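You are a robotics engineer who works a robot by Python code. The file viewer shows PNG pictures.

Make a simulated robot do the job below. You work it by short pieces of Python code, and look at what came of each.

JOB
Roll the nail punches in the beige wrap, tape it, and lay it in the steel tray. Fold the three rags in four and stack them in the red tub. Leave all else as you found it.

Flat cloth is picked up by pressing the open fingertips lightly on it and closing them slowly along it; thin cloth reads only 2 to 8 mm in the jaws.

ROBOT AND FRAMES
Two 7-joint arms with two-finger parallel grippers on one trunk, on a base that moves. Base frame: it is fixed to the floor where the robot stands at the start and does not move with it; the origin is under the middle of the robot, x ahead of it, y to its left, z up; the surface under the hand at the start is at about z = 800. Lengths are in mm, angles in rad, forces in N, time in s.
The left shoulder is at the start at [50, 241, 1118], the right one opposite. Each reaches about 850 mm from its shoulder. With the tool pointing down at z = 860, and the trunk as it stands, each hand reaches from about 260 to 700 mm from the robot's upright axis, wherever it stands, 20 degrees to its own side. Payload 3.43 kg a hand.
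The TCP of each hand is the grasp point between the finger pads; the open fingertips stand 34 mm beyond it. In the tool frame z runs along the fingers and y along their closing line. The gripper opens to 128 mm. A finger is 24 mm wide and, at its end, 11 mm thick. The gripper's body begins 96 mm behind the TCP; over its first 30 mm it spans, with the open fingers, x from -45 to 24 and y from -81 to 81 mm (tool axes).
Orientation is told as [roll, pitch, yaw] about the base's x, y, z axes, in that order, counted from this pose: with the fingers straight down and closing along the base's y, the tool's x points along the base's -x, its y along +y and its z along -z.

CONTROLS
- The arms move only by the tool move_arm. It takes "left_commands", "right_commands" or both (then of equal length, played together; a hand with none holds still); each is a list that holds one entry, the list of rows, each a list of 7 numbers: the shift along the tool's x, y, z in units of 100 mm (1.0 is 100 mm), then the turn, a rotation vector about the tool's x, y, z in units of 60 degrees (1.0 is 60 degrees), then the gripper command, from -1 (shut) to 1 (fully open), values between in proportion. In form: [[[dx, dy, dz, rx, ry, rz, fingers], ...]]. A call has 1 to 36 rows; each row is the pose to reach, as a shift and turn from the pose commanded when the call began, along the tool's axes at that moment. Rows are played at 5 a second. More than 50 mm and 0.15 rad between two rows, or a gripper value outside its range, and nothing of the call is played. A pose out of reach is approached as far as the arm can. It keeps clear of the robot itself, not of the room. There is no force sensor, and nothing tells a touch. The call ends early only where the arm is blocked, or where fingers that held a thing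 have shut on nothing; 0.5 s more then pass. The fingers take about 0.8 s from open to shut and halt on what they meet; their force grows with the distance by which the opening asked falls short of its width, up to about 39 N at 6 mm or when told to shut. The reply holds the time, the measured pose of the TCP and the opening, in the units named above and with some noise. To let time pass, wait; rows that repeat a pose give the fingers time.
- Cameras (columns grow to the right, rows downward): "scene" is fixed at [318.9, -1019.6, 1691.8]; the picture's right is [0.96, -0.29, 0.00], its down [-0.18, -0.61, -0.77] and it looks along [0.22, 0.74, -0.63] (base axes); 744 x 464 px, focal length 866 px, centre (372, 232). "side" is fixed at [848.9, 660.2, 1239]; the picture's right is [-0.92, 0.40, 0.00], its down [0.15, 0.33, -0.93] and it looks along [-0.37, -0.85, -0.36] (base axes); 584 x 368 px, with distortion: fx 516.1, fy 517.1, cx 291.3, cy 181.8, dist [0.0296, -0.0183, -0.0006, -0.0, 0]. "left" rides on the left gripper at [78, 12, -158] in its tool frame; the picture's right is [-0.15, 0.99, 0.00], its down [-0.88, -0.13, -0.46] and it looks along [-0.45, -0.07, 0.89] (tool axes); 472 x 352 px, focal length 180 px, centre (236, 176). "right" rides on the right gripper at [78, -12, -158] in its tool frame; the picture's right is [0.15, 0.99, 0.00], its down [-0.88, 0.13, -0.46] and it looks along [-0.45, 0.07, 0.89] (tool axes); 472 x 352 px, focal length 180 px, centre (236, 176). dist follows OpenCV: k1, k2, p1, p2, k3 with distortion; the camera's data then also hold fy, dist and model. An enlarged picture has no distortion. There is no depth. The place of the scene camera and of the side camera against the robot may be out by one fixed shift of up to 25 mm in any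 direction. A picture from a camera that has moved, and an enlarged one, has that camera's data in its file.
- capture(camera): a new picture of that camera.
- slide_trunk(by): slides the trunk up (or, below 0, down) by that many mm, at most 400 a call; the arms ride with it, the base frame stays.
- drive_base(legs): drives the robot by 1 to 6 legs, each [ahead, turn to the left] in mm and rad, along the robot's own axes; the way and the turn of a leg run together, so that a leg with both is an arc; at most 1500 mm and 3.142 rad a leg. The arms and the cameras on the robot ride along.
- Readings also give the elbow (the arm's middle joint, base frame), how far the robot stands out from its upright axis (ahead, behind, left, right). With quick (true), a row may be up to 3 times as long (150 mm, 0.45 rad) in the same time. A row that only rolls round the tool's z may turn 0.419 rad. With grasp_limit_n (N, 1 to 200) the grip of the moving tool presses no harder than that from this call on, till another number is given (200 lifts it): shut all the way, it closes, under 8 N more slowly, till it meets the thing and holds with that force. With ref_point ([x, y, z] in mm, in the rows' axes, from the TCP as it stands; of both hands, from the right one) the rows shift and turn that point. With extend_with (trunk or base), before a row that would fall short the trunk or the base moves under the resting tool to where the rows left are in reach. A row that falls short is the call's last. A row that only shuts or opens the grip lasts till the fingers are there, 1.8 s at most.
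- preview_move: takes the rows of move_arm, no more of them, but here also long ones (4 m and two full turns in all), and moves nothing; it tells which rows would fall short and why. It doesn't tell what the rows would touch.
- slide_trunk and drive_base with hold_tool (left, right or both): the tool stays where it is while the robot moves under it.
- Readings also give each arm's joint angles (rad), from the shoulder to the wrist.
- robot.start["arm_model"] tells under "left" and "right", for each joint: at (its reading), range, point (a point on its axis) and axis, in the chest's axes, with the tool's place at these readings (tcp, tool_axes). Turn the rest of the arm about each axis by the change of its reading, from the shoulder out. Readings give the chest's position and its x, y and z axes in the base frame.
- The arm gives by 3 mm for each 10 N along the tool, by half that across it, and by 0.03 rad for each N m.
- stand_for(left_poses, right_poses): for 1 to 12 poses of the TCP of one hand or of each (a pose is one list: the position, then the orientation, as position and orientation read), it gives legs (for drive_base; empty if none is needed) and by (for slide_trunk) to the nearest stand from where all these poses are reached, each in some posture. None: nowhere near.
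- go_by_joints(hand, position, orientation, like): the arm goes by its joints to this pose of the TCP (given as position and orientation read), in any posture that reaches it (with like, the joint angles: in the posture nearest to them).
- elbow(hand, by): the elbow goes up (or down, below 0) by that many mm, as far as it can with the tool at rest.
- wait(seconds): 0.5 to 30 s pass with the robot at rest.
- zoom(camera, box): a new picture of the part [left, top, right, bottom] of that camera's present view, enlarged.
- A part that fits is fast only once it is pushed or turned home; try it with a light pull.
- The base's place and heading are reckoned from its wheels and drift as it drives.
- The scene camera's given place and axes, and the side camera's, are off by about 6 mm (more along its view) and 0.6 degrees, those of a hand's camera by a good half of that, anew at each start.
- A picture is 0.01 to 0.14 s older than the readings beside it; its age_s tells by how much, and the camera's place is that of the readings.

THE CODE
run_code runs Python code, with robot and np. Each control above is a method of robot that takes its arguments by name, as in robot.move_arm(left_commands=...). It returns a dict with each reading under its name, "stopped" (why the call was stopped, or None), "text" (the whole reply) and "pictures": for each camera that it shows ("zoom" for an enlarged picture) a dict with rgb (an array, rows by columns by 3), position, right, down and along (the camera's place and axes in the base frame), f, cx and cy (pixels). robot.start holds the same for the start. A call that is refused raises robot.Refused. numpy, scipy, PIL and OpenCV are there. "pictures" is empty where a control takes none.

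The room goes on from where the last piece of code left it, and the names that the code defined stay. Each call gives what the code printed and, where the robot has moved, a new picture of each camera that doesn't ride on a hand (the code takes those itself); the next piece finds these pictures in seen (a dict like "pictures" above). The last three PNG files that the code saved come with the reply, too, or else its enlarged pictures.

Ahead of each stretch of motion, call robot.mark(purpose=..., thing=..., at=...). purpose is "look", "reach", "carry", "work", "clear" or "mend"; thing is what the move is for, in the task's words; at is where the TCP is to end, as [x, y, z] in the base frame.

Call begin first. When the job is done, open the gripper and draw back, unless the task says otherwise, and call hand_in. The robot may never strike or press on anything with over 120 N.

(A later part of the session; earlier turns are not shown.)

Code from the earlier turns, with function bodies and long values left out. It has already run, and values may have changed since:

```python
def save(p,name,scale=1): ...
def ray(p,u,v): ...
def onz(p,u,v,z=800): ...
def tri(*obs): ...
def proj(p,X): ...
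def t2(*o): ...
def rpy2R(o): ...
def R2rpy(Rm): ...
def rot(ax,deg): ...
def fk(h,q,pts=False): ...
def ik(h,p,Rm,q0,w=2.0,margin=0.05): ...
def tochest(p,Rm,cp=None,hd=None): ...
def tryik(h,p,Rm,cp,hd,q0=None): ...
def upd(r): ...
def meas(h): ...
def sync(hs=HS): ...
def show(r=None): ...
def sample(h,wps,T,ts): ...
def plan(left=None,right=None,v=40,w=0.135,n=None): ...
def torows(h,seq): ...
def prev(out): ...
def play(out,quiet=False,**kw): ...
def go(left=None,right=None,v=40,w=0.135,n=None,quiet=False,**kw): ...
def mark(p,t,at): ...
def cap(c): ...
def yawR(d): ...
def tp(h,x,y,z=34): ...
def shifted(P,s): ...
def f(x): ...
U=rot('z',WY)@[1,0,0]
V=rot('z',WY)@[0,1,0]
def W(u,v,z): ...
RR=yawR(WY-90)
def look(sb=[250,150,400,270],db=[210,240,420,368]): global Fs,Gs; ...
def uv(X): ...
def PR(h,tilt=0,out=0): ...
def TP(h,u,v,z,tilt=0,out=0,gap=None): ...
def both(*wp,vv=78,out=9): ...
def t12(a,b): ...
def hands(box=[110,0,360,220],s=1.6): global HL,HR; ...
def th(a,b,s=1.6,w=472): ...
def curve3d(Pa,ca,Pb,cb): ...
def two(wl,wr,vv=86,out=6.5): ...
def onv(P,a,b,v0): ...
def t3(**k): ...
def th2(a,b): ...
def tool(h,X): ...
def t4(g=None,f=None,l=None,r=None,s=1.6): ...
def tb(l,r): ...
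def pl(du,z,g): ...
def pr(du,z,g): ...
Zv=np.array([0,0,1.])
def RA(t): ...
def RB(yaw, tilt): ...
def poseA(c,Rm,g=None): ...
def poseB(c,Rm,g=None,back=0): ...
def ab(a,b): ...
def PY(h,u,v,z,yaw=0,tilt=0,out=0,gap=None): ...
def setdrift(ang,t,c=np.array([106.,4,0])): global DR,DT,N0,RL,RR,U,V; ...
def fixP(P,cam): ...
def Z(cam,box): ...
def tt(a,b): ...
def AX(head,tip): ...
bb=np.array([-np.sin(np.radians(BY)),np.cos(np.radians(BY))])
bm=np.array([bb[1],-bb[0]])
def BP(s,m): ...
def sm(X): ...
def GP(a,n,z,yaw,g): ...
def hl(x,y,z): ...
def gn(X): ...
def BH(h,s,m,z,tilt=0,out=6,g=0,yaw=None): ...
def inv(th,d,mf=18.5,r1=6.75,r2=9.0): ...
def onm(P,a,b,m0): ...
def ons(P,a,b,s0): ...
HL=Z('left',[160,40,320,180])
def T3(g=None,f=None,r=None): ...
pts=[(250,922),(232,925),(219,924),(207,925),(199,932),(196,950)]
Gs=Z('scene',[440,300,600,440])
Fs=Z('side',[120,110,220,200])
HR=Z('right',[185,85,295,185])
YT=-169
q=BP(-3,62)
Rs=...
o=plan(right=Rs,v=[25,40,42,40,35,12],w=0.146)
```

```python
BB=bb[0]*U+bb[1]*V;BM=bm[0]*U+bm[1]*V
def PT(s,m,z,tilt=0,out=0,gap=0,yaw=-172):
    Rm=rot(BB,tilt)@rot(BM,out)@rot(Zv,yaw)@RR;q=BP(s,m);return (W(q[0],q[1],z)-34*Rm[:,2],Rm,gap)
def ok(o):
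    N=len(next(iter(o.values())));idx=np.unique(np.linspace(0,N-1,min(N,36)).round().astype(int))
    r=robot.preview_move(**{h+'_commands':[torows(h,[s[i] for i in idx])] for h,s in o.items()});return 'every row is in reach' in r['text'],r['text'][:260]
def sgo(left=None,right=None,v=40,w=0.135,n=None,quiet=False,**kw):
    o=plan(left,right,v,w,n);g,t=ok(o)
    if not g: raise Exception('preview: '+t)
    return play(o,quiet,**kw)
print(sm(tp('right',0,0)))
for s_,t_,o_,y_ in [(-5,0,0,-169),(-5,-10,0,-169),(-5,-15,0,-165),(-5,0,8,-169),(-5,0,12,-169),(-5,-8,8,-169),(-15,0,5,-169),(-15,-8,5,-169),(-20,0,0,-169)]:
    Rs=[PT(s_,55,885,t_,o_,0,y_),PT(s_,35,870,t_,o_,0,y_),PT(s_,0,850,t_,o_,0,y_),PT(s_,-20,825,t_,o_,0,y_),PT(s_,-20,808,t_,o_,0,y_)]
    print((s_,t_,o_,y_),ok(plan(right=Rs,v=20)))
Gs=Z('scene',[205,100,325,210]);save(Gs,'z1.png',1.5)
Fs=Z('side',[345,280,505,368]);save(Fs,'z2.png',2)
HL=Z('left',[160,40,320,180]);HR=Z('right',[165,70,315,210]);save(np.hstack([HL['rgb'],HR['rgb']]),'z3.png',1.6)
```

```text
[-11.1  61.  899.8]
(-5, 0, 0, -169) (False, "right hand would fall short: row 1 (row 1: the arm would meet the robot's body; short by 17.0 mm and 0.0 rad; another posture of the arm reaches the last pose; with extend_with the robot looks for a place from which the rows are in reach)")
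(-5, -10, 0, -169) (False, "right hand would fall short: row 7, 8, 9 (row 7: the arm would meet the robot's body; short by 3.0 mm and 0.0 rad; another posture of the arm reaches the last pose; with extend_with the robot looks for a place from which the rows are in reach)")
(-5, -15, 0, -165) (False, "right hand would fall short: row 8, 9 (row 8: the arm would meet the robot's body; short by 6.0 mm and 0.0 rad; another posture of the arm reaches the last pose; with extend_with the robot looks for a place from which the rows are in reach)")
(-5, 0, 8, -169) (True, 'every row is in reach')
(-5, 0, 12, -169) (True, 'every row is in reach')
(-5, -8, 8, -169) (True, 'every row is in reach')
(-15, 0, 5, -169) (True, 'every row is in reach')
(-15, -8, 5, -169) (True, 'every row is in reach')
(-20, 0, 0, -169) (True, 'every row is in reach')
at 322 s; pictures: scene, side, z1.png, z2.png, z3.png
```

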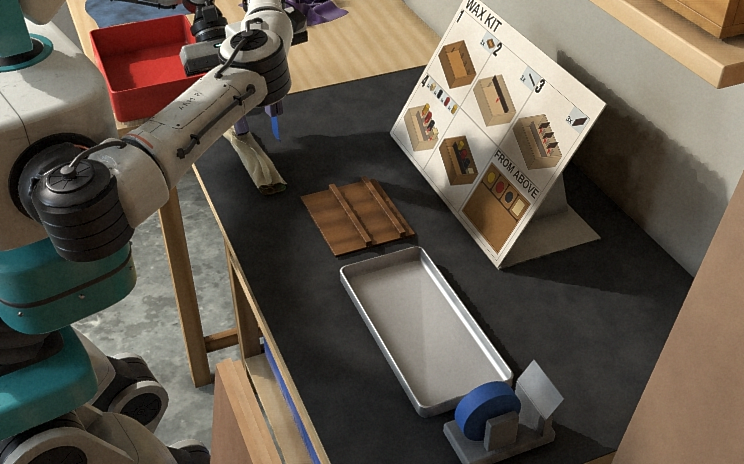

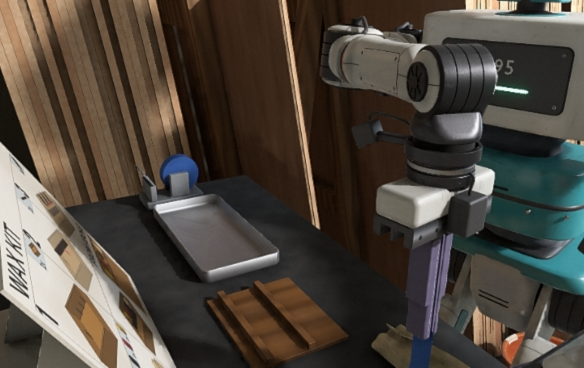

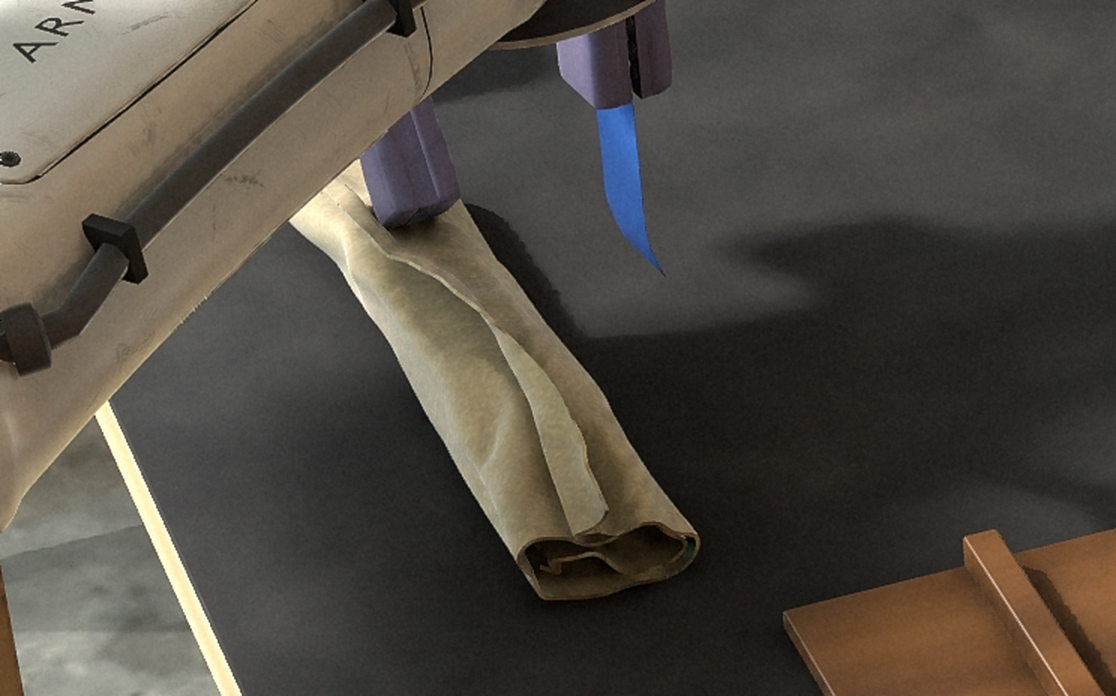

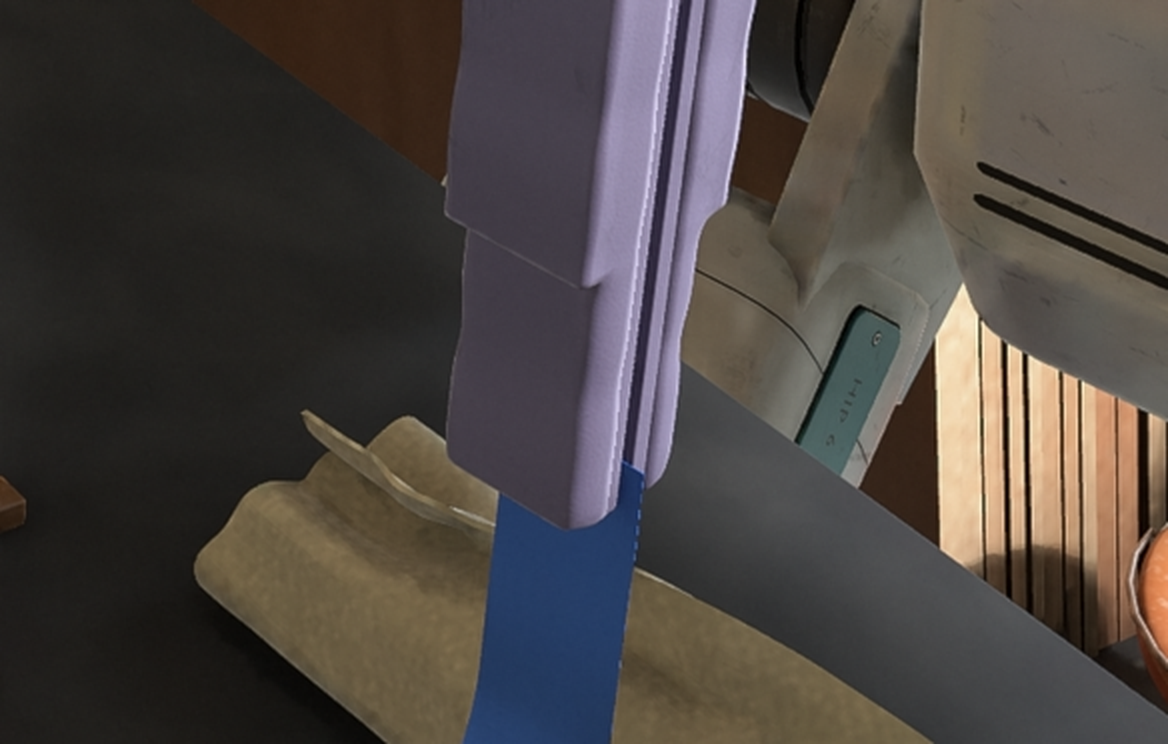

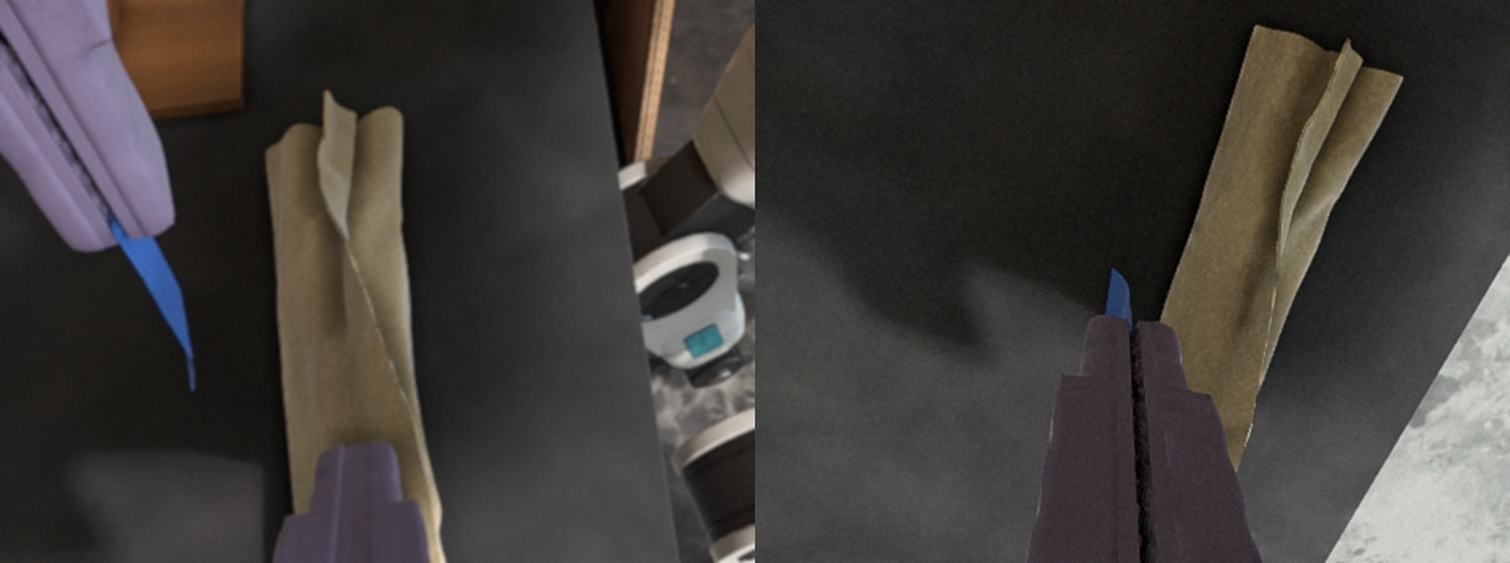

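```python
def c3(Pa,ca,Pb,cb):
    cb=np.array(cb,float);t=np.linspace(0,len(cb)-1,300);cbi=np.stack([np.interp(t,range(len(cb)),cb[:,i]) for i in (0,1)],1)
    for a in ca:
        best=min((tri((Pa,*a),(Pb,*b)) for b in cbi),key=lambda x:x[1][0]);print(sm(best[0]),best[1])
cs=[(x/1.5,y/1.5) for x,y in [(345,212),(380,250),(420,268),(460,297),(495,325),(535,360),(570,415),(590,465),(606,510)]]
cr=[(x/1.6-472,y/1.6) for x,y in [(1250,440),(1262,385),(1274,320),(1279,255),(1283,200),(1297,140),(1325,95),(1346,42)]]
cl=[(x/1.6,y/1.6) for x,y in [(436,520),(415,430),(400,385),(375,315),(347,240),(325,205),(320,150),(326,92)]]
print('scene-right');c3(Gs,cs[1:-1],HR,cr)
print('left-right');c3(HL,cl[1:-2],HR,cr)
print('far R',[sm(onz(HR,x/1.6-472,y/1.6,814)) for x,y in [(1163,318),(1190,240),(1220,140)]])
print('far L',[sm(onz(HL,x/1.6,y/1.6,818)) for x,y in [(292,480),(285,400),(277,290),(270,200)]])
print('near L',[sm(onz(HL,x/1.6,y/1.6,814)) for x,y in [(418,410),(412,320),(404,240)]])
print('near S',[sm(onz(Gs,x/1.5,y/1.5,806)) for x,y in [(350,285),(385,335),(420,400),(470,485)]])
print('far S',[sm(onz(Gs,x/1.5,y/1.5,822)) for x,y in [(500,260),(550,325),(595,385),(630,440)]])
print('tape end',sm(tri((Gs,665/1.5,277/1.5),(HR,1114/1.6-472,268/1.6))[0]),sm(tri((Gs,665/1.5,277/1.5),(HL,190/1.6,352/1.6))[0]),sm(tri((Gs,622/1.5,232/1.5),(HL,193/1.6,390/1.6))[0]))
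```

```text
scene-right
[ 25.8  -3.9 840.1] [0.1, 0.1]
[4.100e+00 8.000e-01 8.454e+02] [0.1, 0.1]
[-17.4   5.3 847. ] [0.0, 0.0]
[-33.9   9.6 846.2] [0.0, 0.0]
[-51.9  14.4 843.9] [0.1, 0.1]
[-71.4  16.6 836.8] [0.0, 0.0]
[-94.5  13.5 835.5] [0.0, 0.0]
left-right
[ 29.2  -2.4 841.1] [1.7, 1.7]
[ 22.4   1.3 855.4] [0.6, 0.6]
[  7.8   5.9 867.1] [0.0, 0.0]
[-12.2  10.6 872.2] [0.0, 0.0]
[-11.   14.3 887.4] [0.0, 0.0]
far R [array([ -1.9,  39.3, 814. ]), array([-34.4,  38.2, 814. ]), array([-71.2,  38.7, 814. ])]
far L [array([ 30.7,  39.4, 818. ]), array([  2.4,  39.4, 818. ]), array([-39.5,  38.7, 818. ]), array([-76.8,  38.2, 818. ])]
near L [array([ 11. ,  -3.6, 814. ]), array([-22.4,  -6. , 814. ]), array([-54.3,  -7.2, 814. ])]
near S [array([ 62.8,  -3.6, 806. ]), array([ 33.2,  -3.2, 806. ]), array([ -2.8,  -5.4, 806. ]), array([-48.7,  -7.1, 806. ])]
far S [array([ 32.1,  33.5, 822. ]), array([ -6.2,  34.4, 822. ]), array([-40.4,  35. , 822. ]), array([-70. ,  33.9, 822. ])]
tape end [-22.7  64.8 839.2] [-12.3  67.2 831.8] [  5.7  63.2 838.8]
at 322 s; pictures: none, as the robot has not moved
```

```python
Y_=-172
Rs=[PT(-12,52,884,0,6,0,Y_),PT(-12,41,879,0,6,0,Y_),PT(-12,28,877,0,6,0,Y_),PT(-12,12,868,0,6,0,Y_)]
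mark('work','tape',PT(-12,-17,826,0,6,0,Y_)[0])
sgo(right=Rs,v=[12,7,7,7])
Gs=Z('scene',[215,110,315,205]);save(Gs,'z1.png',1.5)
Fs=Z('side',[365,290,505,368]);save(Fs,'z2.png',2)
HL=Z('left',[170,50,310,170]);HR=Z('right',[175,90,305,200]);save(np.hstack([HL['rgb'],HR['rgb']]),'z3.png',1.6)
```

```text
left [475.8 357.7 863.6] [ -0.1  42.2 100. ] gap 0.0 err [ 0.  -0.4  1.3] [-0.2 -0.1 -0.2] q [ 1.55  1.01 -1.79  1.53 -0.82  1.16 -1.47]
right [485.5 277.3 901.8] [ -0.2  -6.  103.8] gap 1.4 err [ 0.2  0.1 -0. ] [-0.   0.2  0.1] q [ 1.62 -0.13 -1.58  1.2  -1.5   1.47  3.  ]
t 324.1 base [107.5, 5.2, 0.345] chest [106.3, 3.8, 1117.6]
at 324 s; pictures: scene, side, z1.png, z2.png, z3.png
```

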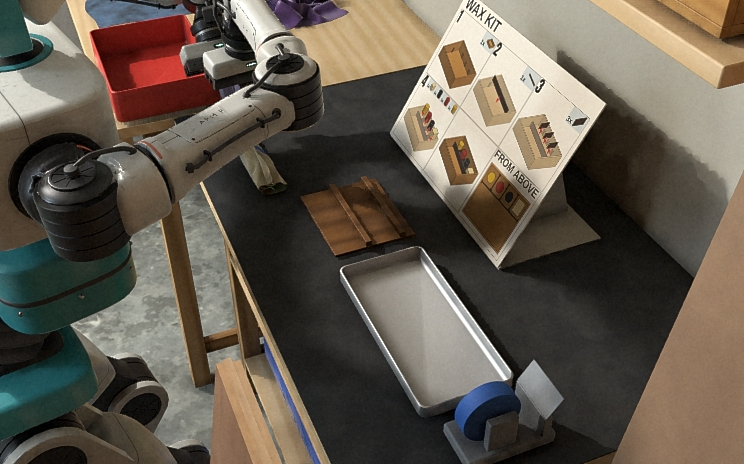

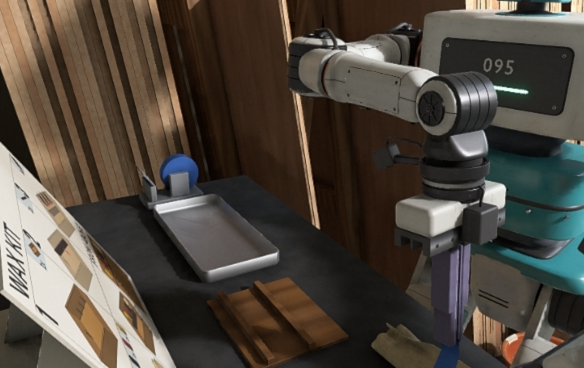

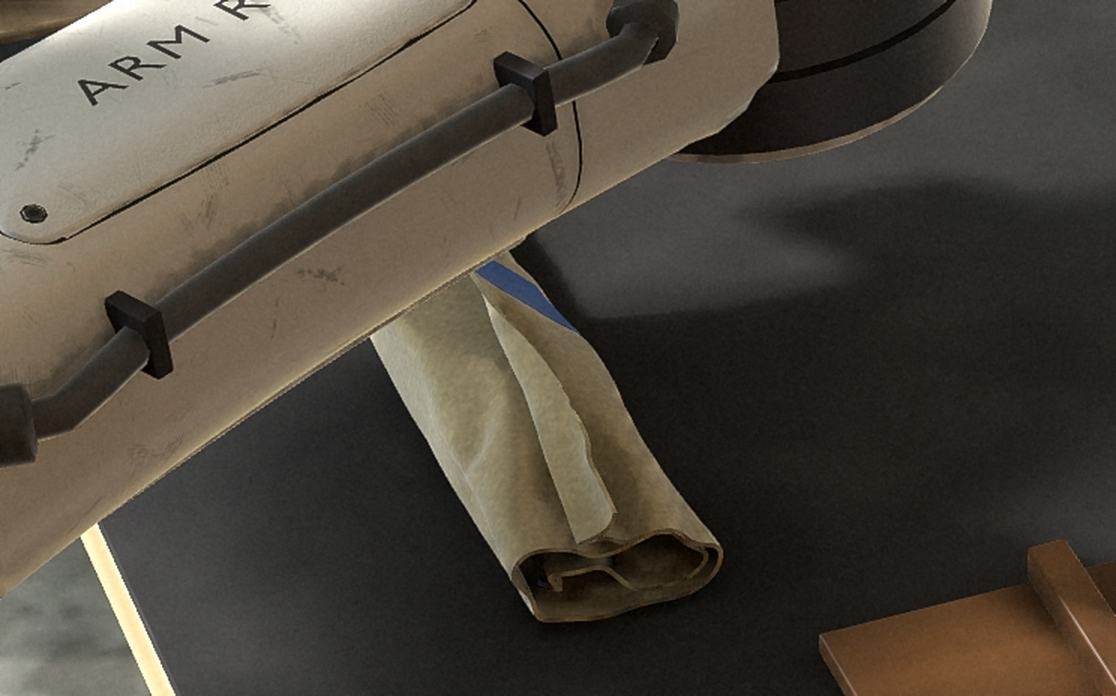

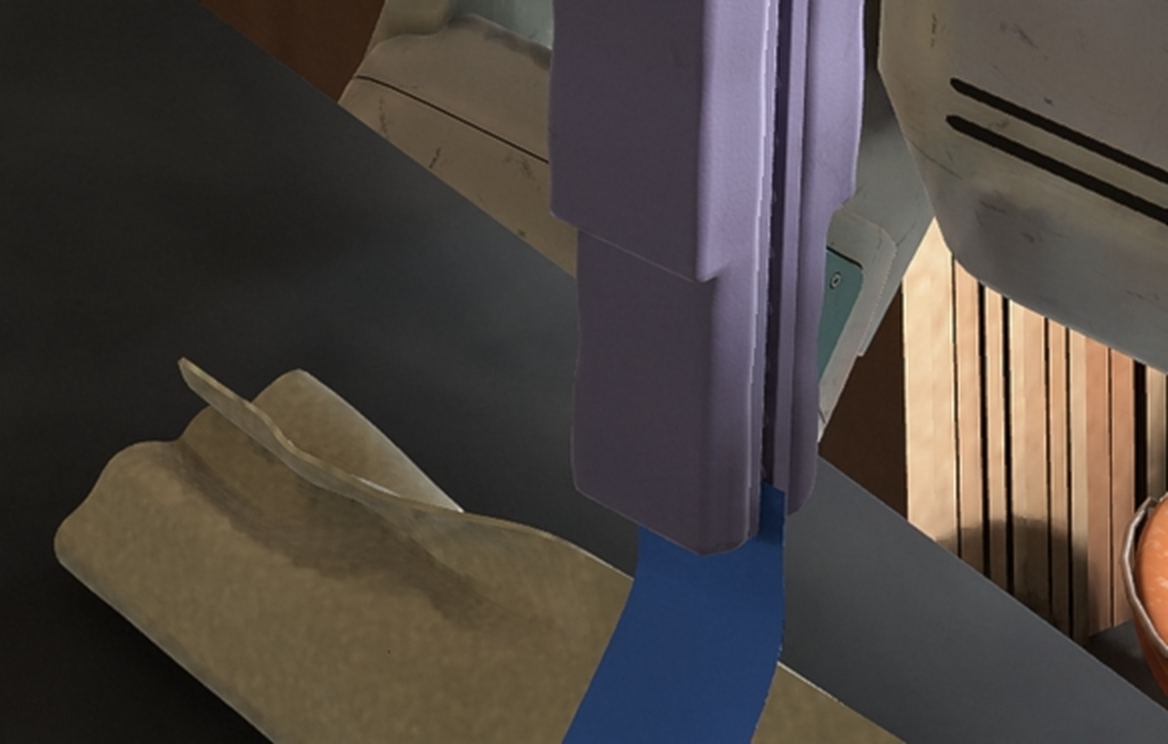

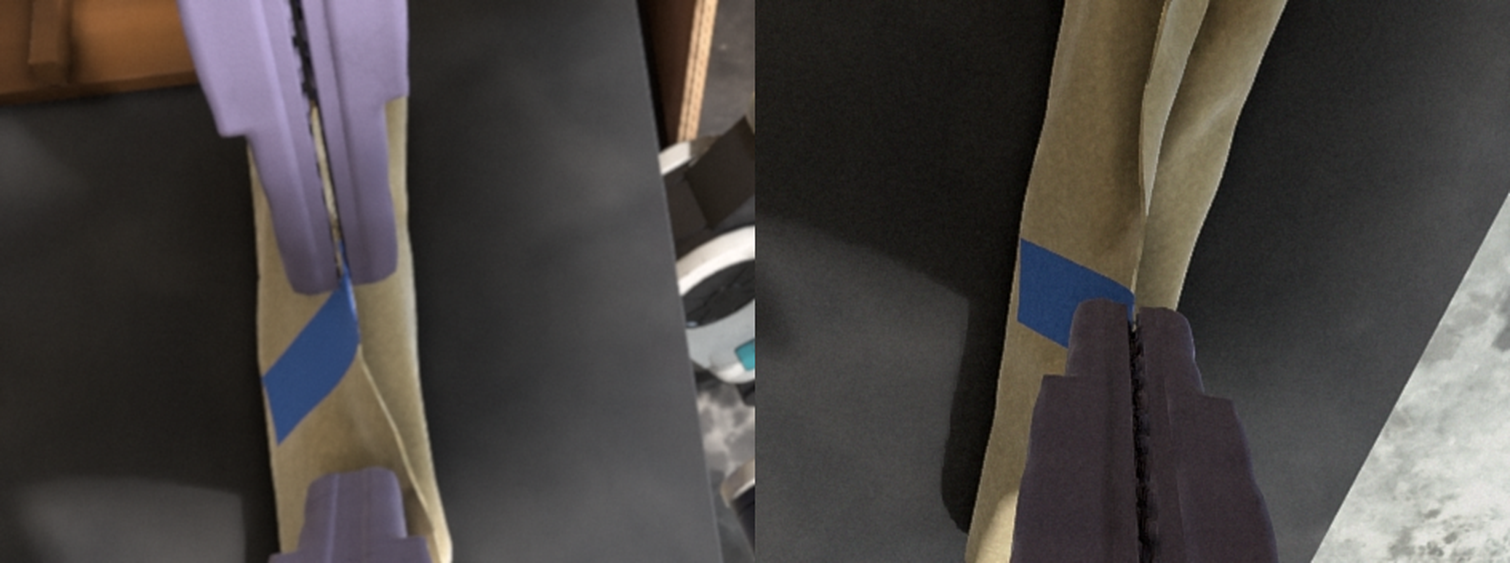

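```python
print('end-',sm(tri((HR,1021/1.6-472,238/1.6),(HL,263/1.6,380/1.6))[0]),'end+',sm(tri((HR,1019/1.6-472,320/1.6),(HL,279/1.6,445/1.6))[0]),sm(tri((HR,1021/1.6-472,238/1.6),(Gs,578/1.5,332/1.5))[0]))
print('seam',sm(tri((HL,358/1.6,345/1.6),(Fs,778/2,662/2))[0]),sm(tri((HR,1135/1.6-472,292/1.6),(Fs,634/2,577/2))[0]))
Rs=[PT(-12,0,859,1,6,0,-170),PT(-12,-10,848,2,6,0,-168),PT(-12,-17,836,3,6,0,-167),PT(-12,-18.5,826,3,6,0,-167)]
sgo(right=Rs,v=[8,7,7,5])
Gs=Z('scene',[215,110,315,205]);save(Gs,'z1.png',1.5)
Fs=Z('side',[365,290,505,368]);save(Fs,'z2.png',2)
HL=Z('left',[180,70,300,170]);HR=Z('right',[175,90,305,200]);save(np.hstack([HL['rgb'],HR['rgb']]),'z3.png',1.6)
```

```text
end- [-14.   40.  811.9] end+ [  8.9  36.6 814.8] [-16.7  38.2 818.6]
seam [  4.1  10.7 849.3] [-20.2   8.8 844.8]
left [475.4 357.5 863.8] [ -0.1  42.1 100. ] gap 0.0 err [-0.4 -0.6  1.5] [-0.1 -0.1 -0.2] q [ 1.55  1.01 -1.79  1.53 -0.82  1.16 -1.47]
right [456.4 272.5 862.1] [  2.1  -6.5 108.2] gap 1.4 err [-0.6  0.4  2.3] [ 0.1  0.1 -0.3] q [ 1.55 -0.12 -1.62  1.27 -1.52  1.42  2.98]
t 326.2 base [107.5, 5.1, 0.345] chest [105.9, 3.6, 1117.7]
at 327 s; pictures: scene, side, z1.png, z2.png, z3.png
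```

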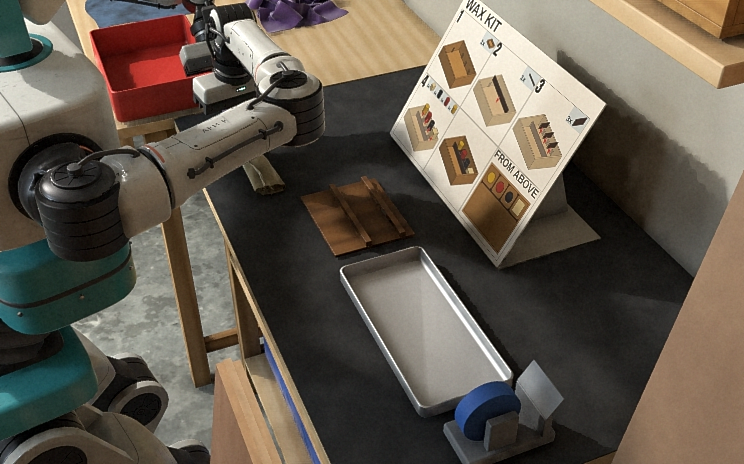

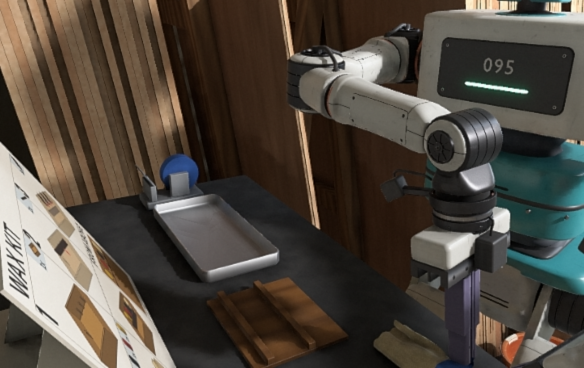

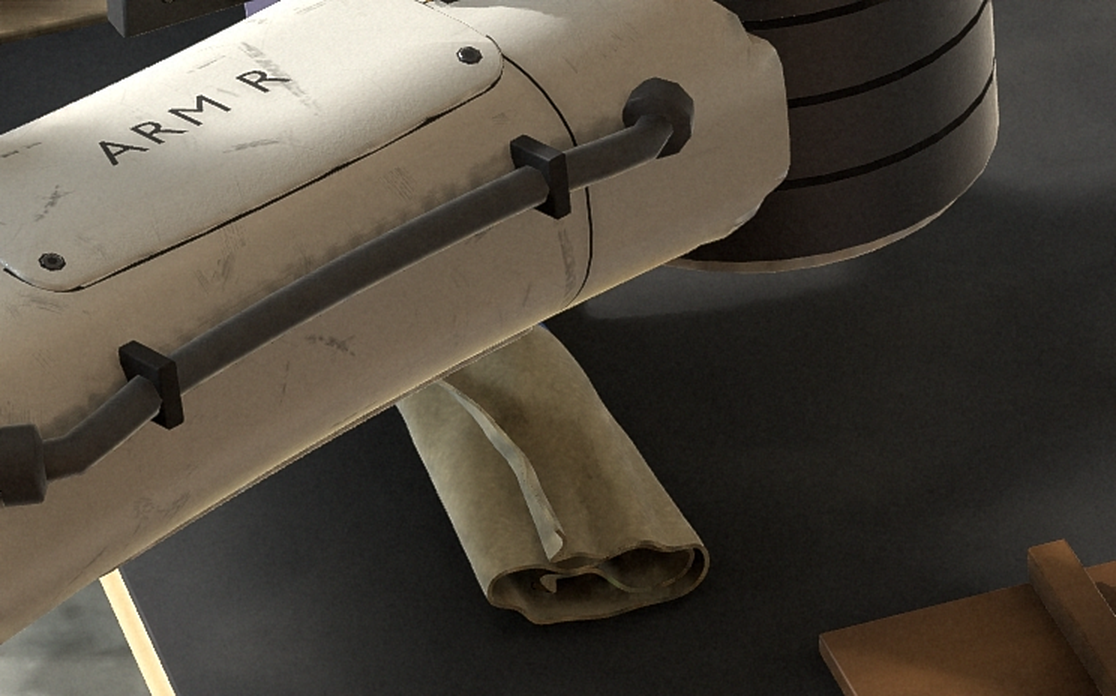

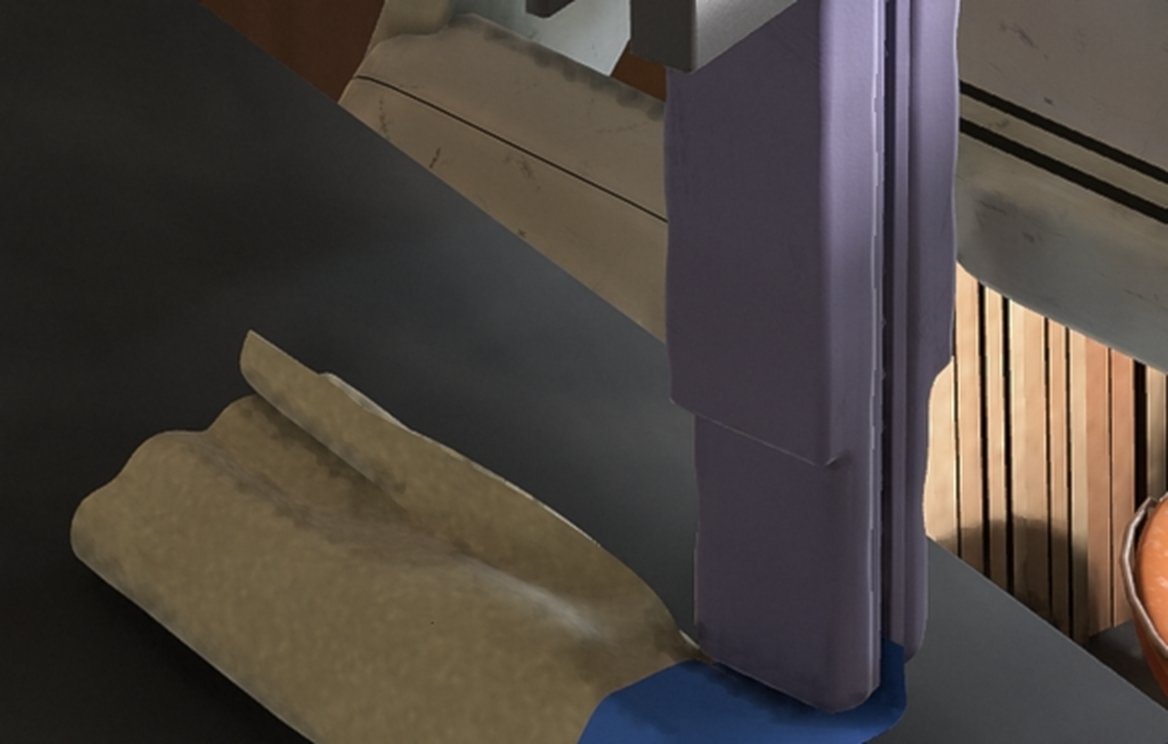

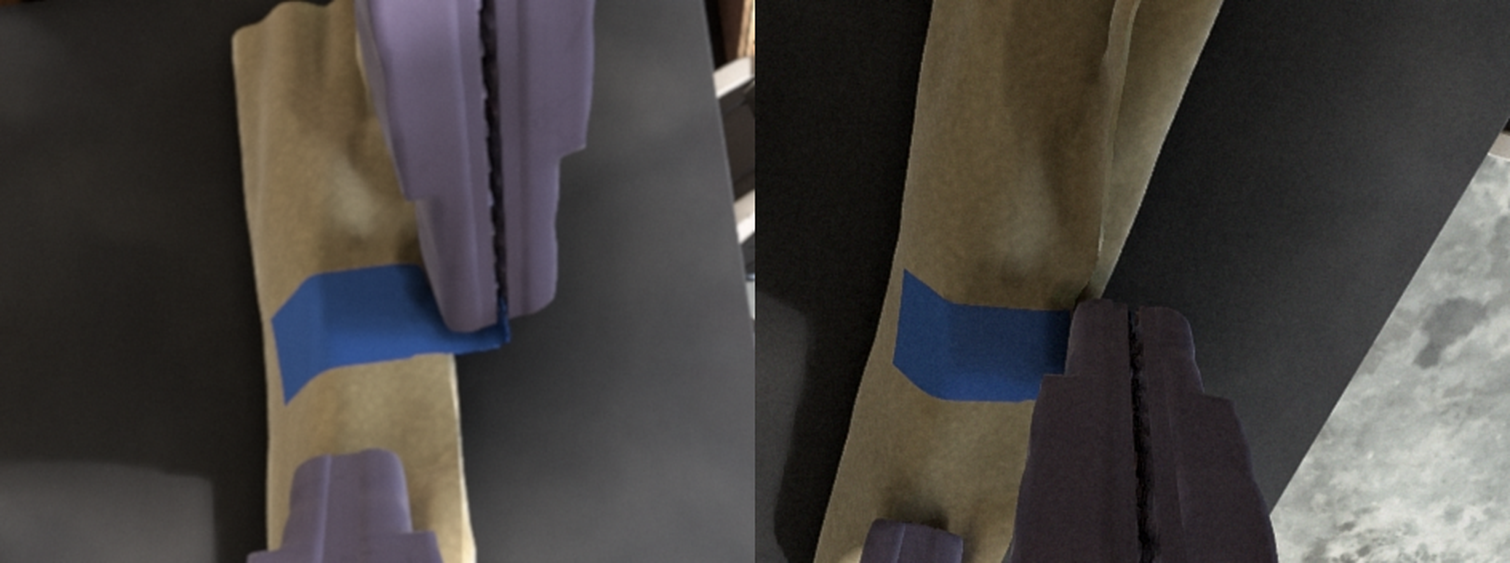

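```python
print('hand',sm(tp('right',0,0)),'far finger outer corners',sm(tp('right',12,-11.7)),sm(tp('right',-12,-11.7)),sm(tp('right',12,11.7)))
for z in (814,826):
    print('near L',[sm(onz(HL,x/1.6,y/1.6,z)) for x,y in [(456,360),(460,420),(467,480),(476,550)]])
    print('near R',[sm(onz(HR,x/1.6-472,y/1.6,z)) for x,y in [(1103,292),(1130,225),(1165,140)]])
print('near S',[sm(onz(Gs,x/1.5,y/1.5,806)) for x,y in [(398,408),(440,495),(487,595)]])
print('edge R',[sm(onz(HR,x/1.6-472,y/1.6,833)) for x,y in [(1094,295),(1102,230),(1108,100)]])
print('tape',[sm(onz(HL,x/1.6,y/1.6,z)) for x,y,z in [(273,320,822),(286,404,822),(312,277,830),(330,368,830),(420,266,830),(455,355,828),(508,342,825)]])
HL=Z('left',[225,100,285,160]);save(HL,'z3.png',2)
Fs=Z('side',[425,335,495,368]);save(Fs,'z2.png',2)
```

```text
hand [-11.4 -19.1 828.3] far finger outer corners [-21.6  -5.8 826.6] [  2.   -9.1 829.3] [-24.9 -28.9 827.4]
near L [array([ 1.00e-01, -1.06e+01,  8.14e+02]), array([ 15.6,  -9.4, 814. ]), array([ 30.6,  -8.9, 814. ]), array([ 47.5,  -8.6, 814. ])]
near R [array([-21.3, -14.4, 814. ]), array([-38.5, -15.6, 814. ]), array([-58.3, -17.1, 814. ])]
near L [array([  6.5,  -9.7, 826. ]), array([ 21. ,  -8.7, 826. ]), array([ 35.2,  -8.3, 826. ]), array([ 51.2,  -7.9, 826. ])]
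near R [array([-26.6, -12.7, 826. ]), array([-42.6, -13.8, 826. ]), array([-61.3, -15.3, 826. ])]
near S [array([-10.2,  -8.1, 806. ]), array([-49.5, -11.6, 806. ]), array([-93. , -15.7, 806. ])]
edge R [array([-28.5, -10.1, 833. ]), array([-42.5,  -7.8, 833. ]), array([-67.1,  -1.8, 833. ])]
tape [array([-13.,  31., 822.]), array([  9.1,  29.9, 822. ]), array([-17.5,  20. , 830. ]), array([  5.9,  18.3, 830. ]), array([-16. ,  -4.7, 830. ]), array([  6.3,  -9.5, 828. ]), array([  3.4, -21.9, 825. ])]
at 327 s; pictures: z3.png, z2.png
```

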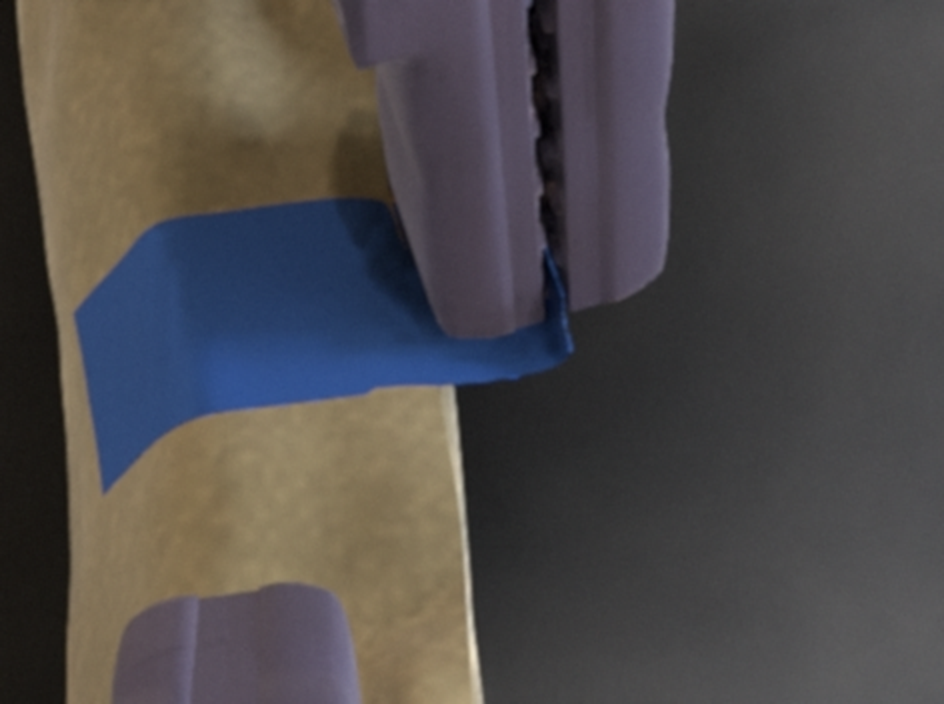

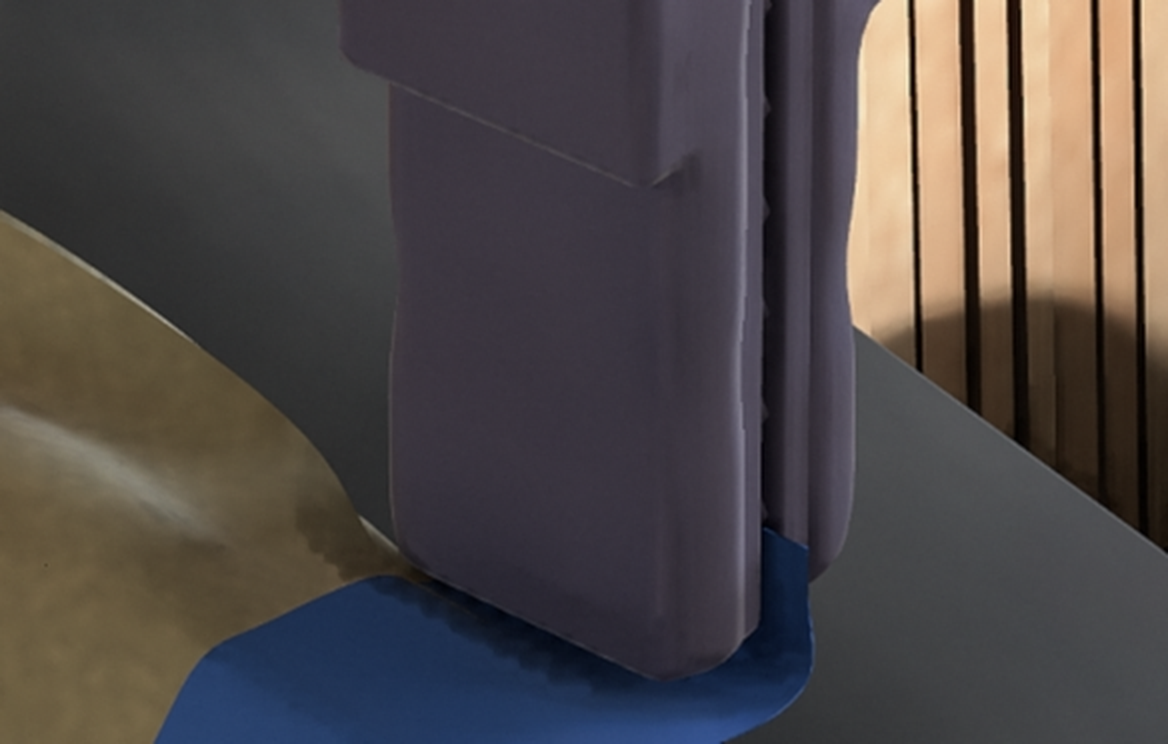

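```python
Rs=[PT(-12,-21,827,3,6,7,-167),PT(-12,-24.5,827,3,6,13,-167),PT(-10,-27.5,824,3,6,13,-167),PT(-7,-29.5,815,3,6,13,-167),PT(-7,-29.5,806,3,6,13,-167)]
sgo(right=Rs,v=[5,5,4,5,5],n=[1,2,1,1,1],grasp_limit_n=200)
print(sm(tp('right',0,0)))
Gs=Z('scene',[215,110,315,205]);save(Gs,'z1.png',1.5)
Fs=Z('side',[395,310,505,368]);save(Fs,'z2.png',2)
HL=Z('left',[205,90,295,165]);HR=Z('right',[175,100,285,190]);save(np.hstack([HL['rgb'],HR['rgb']]),'z3.png',1.6)
```

```text
left [473.3 357.3 864.4] [  0.2  42.1 100.1] gap 0.0 err [-2.5 -0.8  2.1] [-0.1  0.1 -0.3] q [ 1.55  1.01 -1.79  1.53 -0.81  1.16 -1.47]
right [440.6 275.8 843.1] [  2.4  -6.6 108.5] gap 12.2 err [-4.7  0.7  3.3] [0.1 0.4 0.1] q [ 1.52 -0.14 -1.64  1.28 -1.54  1.39  3.01]
t 328.7 base [107.4, 5.1, 0.345] chest [105.1, 3.4, 1117.6]
[ -5.3 -34.2 809.4]
at 330 s; pictures: scene, side, z1.png, z2.png, z3.png
```

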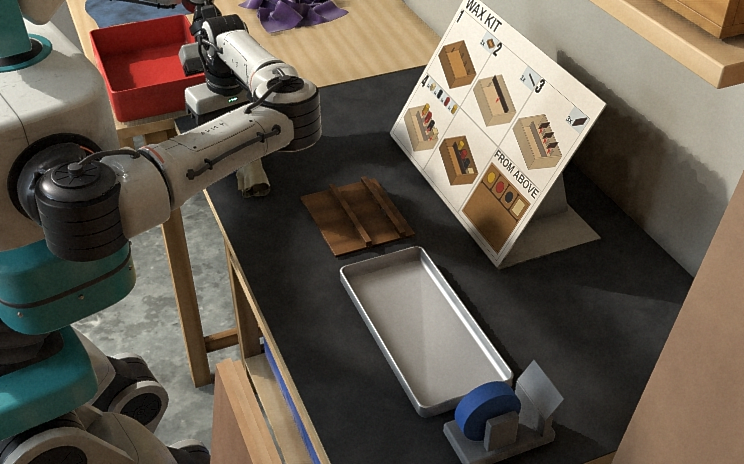

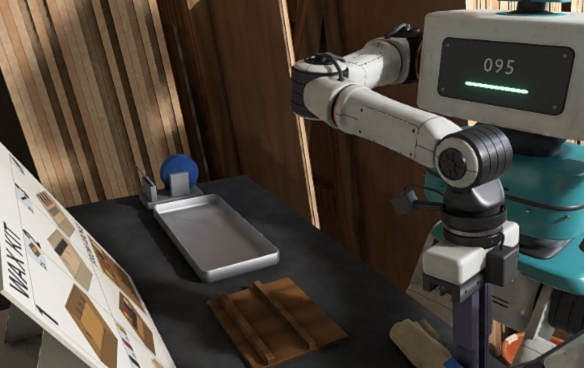

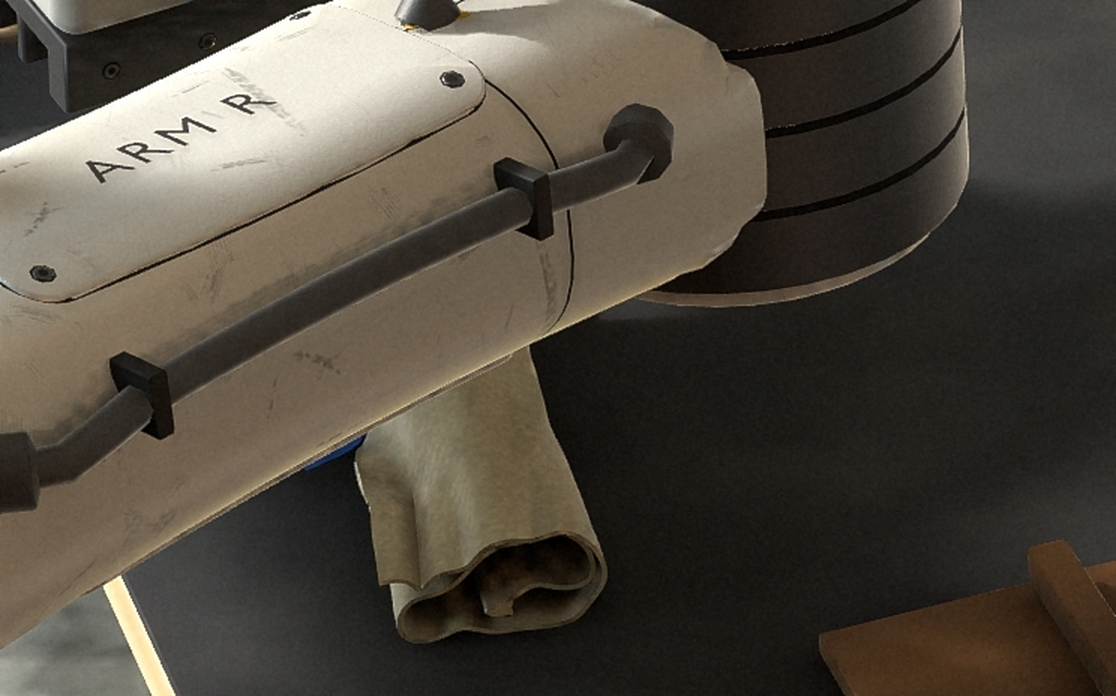

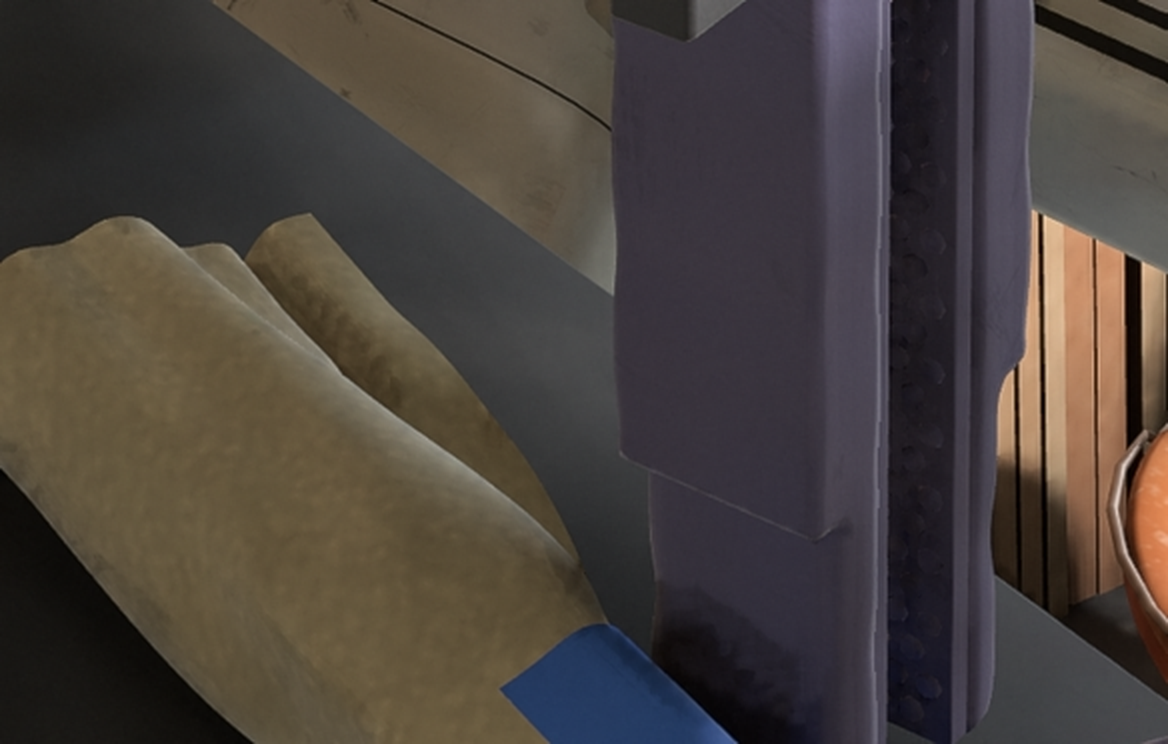

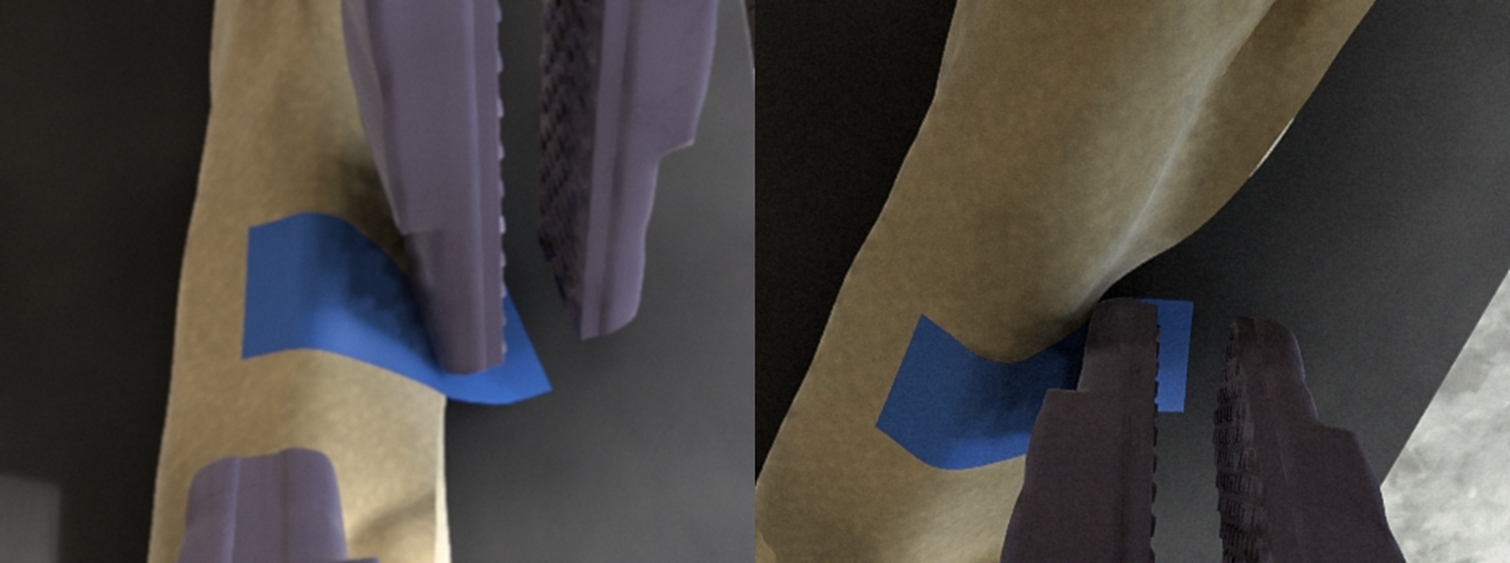

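```python
Rs=[PT(-7,-29.5,813,3,6,13,-167),PT(-7,-26,821,3,6,13,-167),PT(-7,-21,829,3,6,13,-167),PT(-7,-17,835,3,6,13,-167)]
mark('mend','tape',Rs[-1][0])
sgo(right=Rs,v=[5,5,5,5])
print(sm(tp('right',0,0)))
Gs=Z('scene',[215,110,315,205]);save(Gs,'z1.png',1.5)
Fs=Z('side',[395,310,505,368]);save(Fs,'z2.png',2)
HL=Z('left',[205,90,295,165]);HR=Z('right',[175,100,285,190]);save(np.hstack([HL['rgb'],HR['rgb']]),'z3.png',1.6)
```

```text
left [475.3 357.9 863.8] [  0.   42.1 100.1] gap 0.0 err [-0.5 -0.2  1.5] [-0.1 -0.  -0.1] q [ 1.55  1.01 -1.79  1.53 -0.82  1.16 -1.47]
right [457.6 277.5 869.2] [  2.1  -6.6 108.3] gap 13.3 err [0.  0.2 0.4] [ 0.2  0.1 -0.2] q [ 1.56 -0.14 -1.61  1.24 -1.51  1.43  2.97]
t 331.6 base [107.5, 5.2, 0.345] chest [106.1, 3.8, 1117.6]
[ -6.7 -17.  835.4]
at 332 s; pictures: scene, side, z1.png, z2.png, z3.png
```

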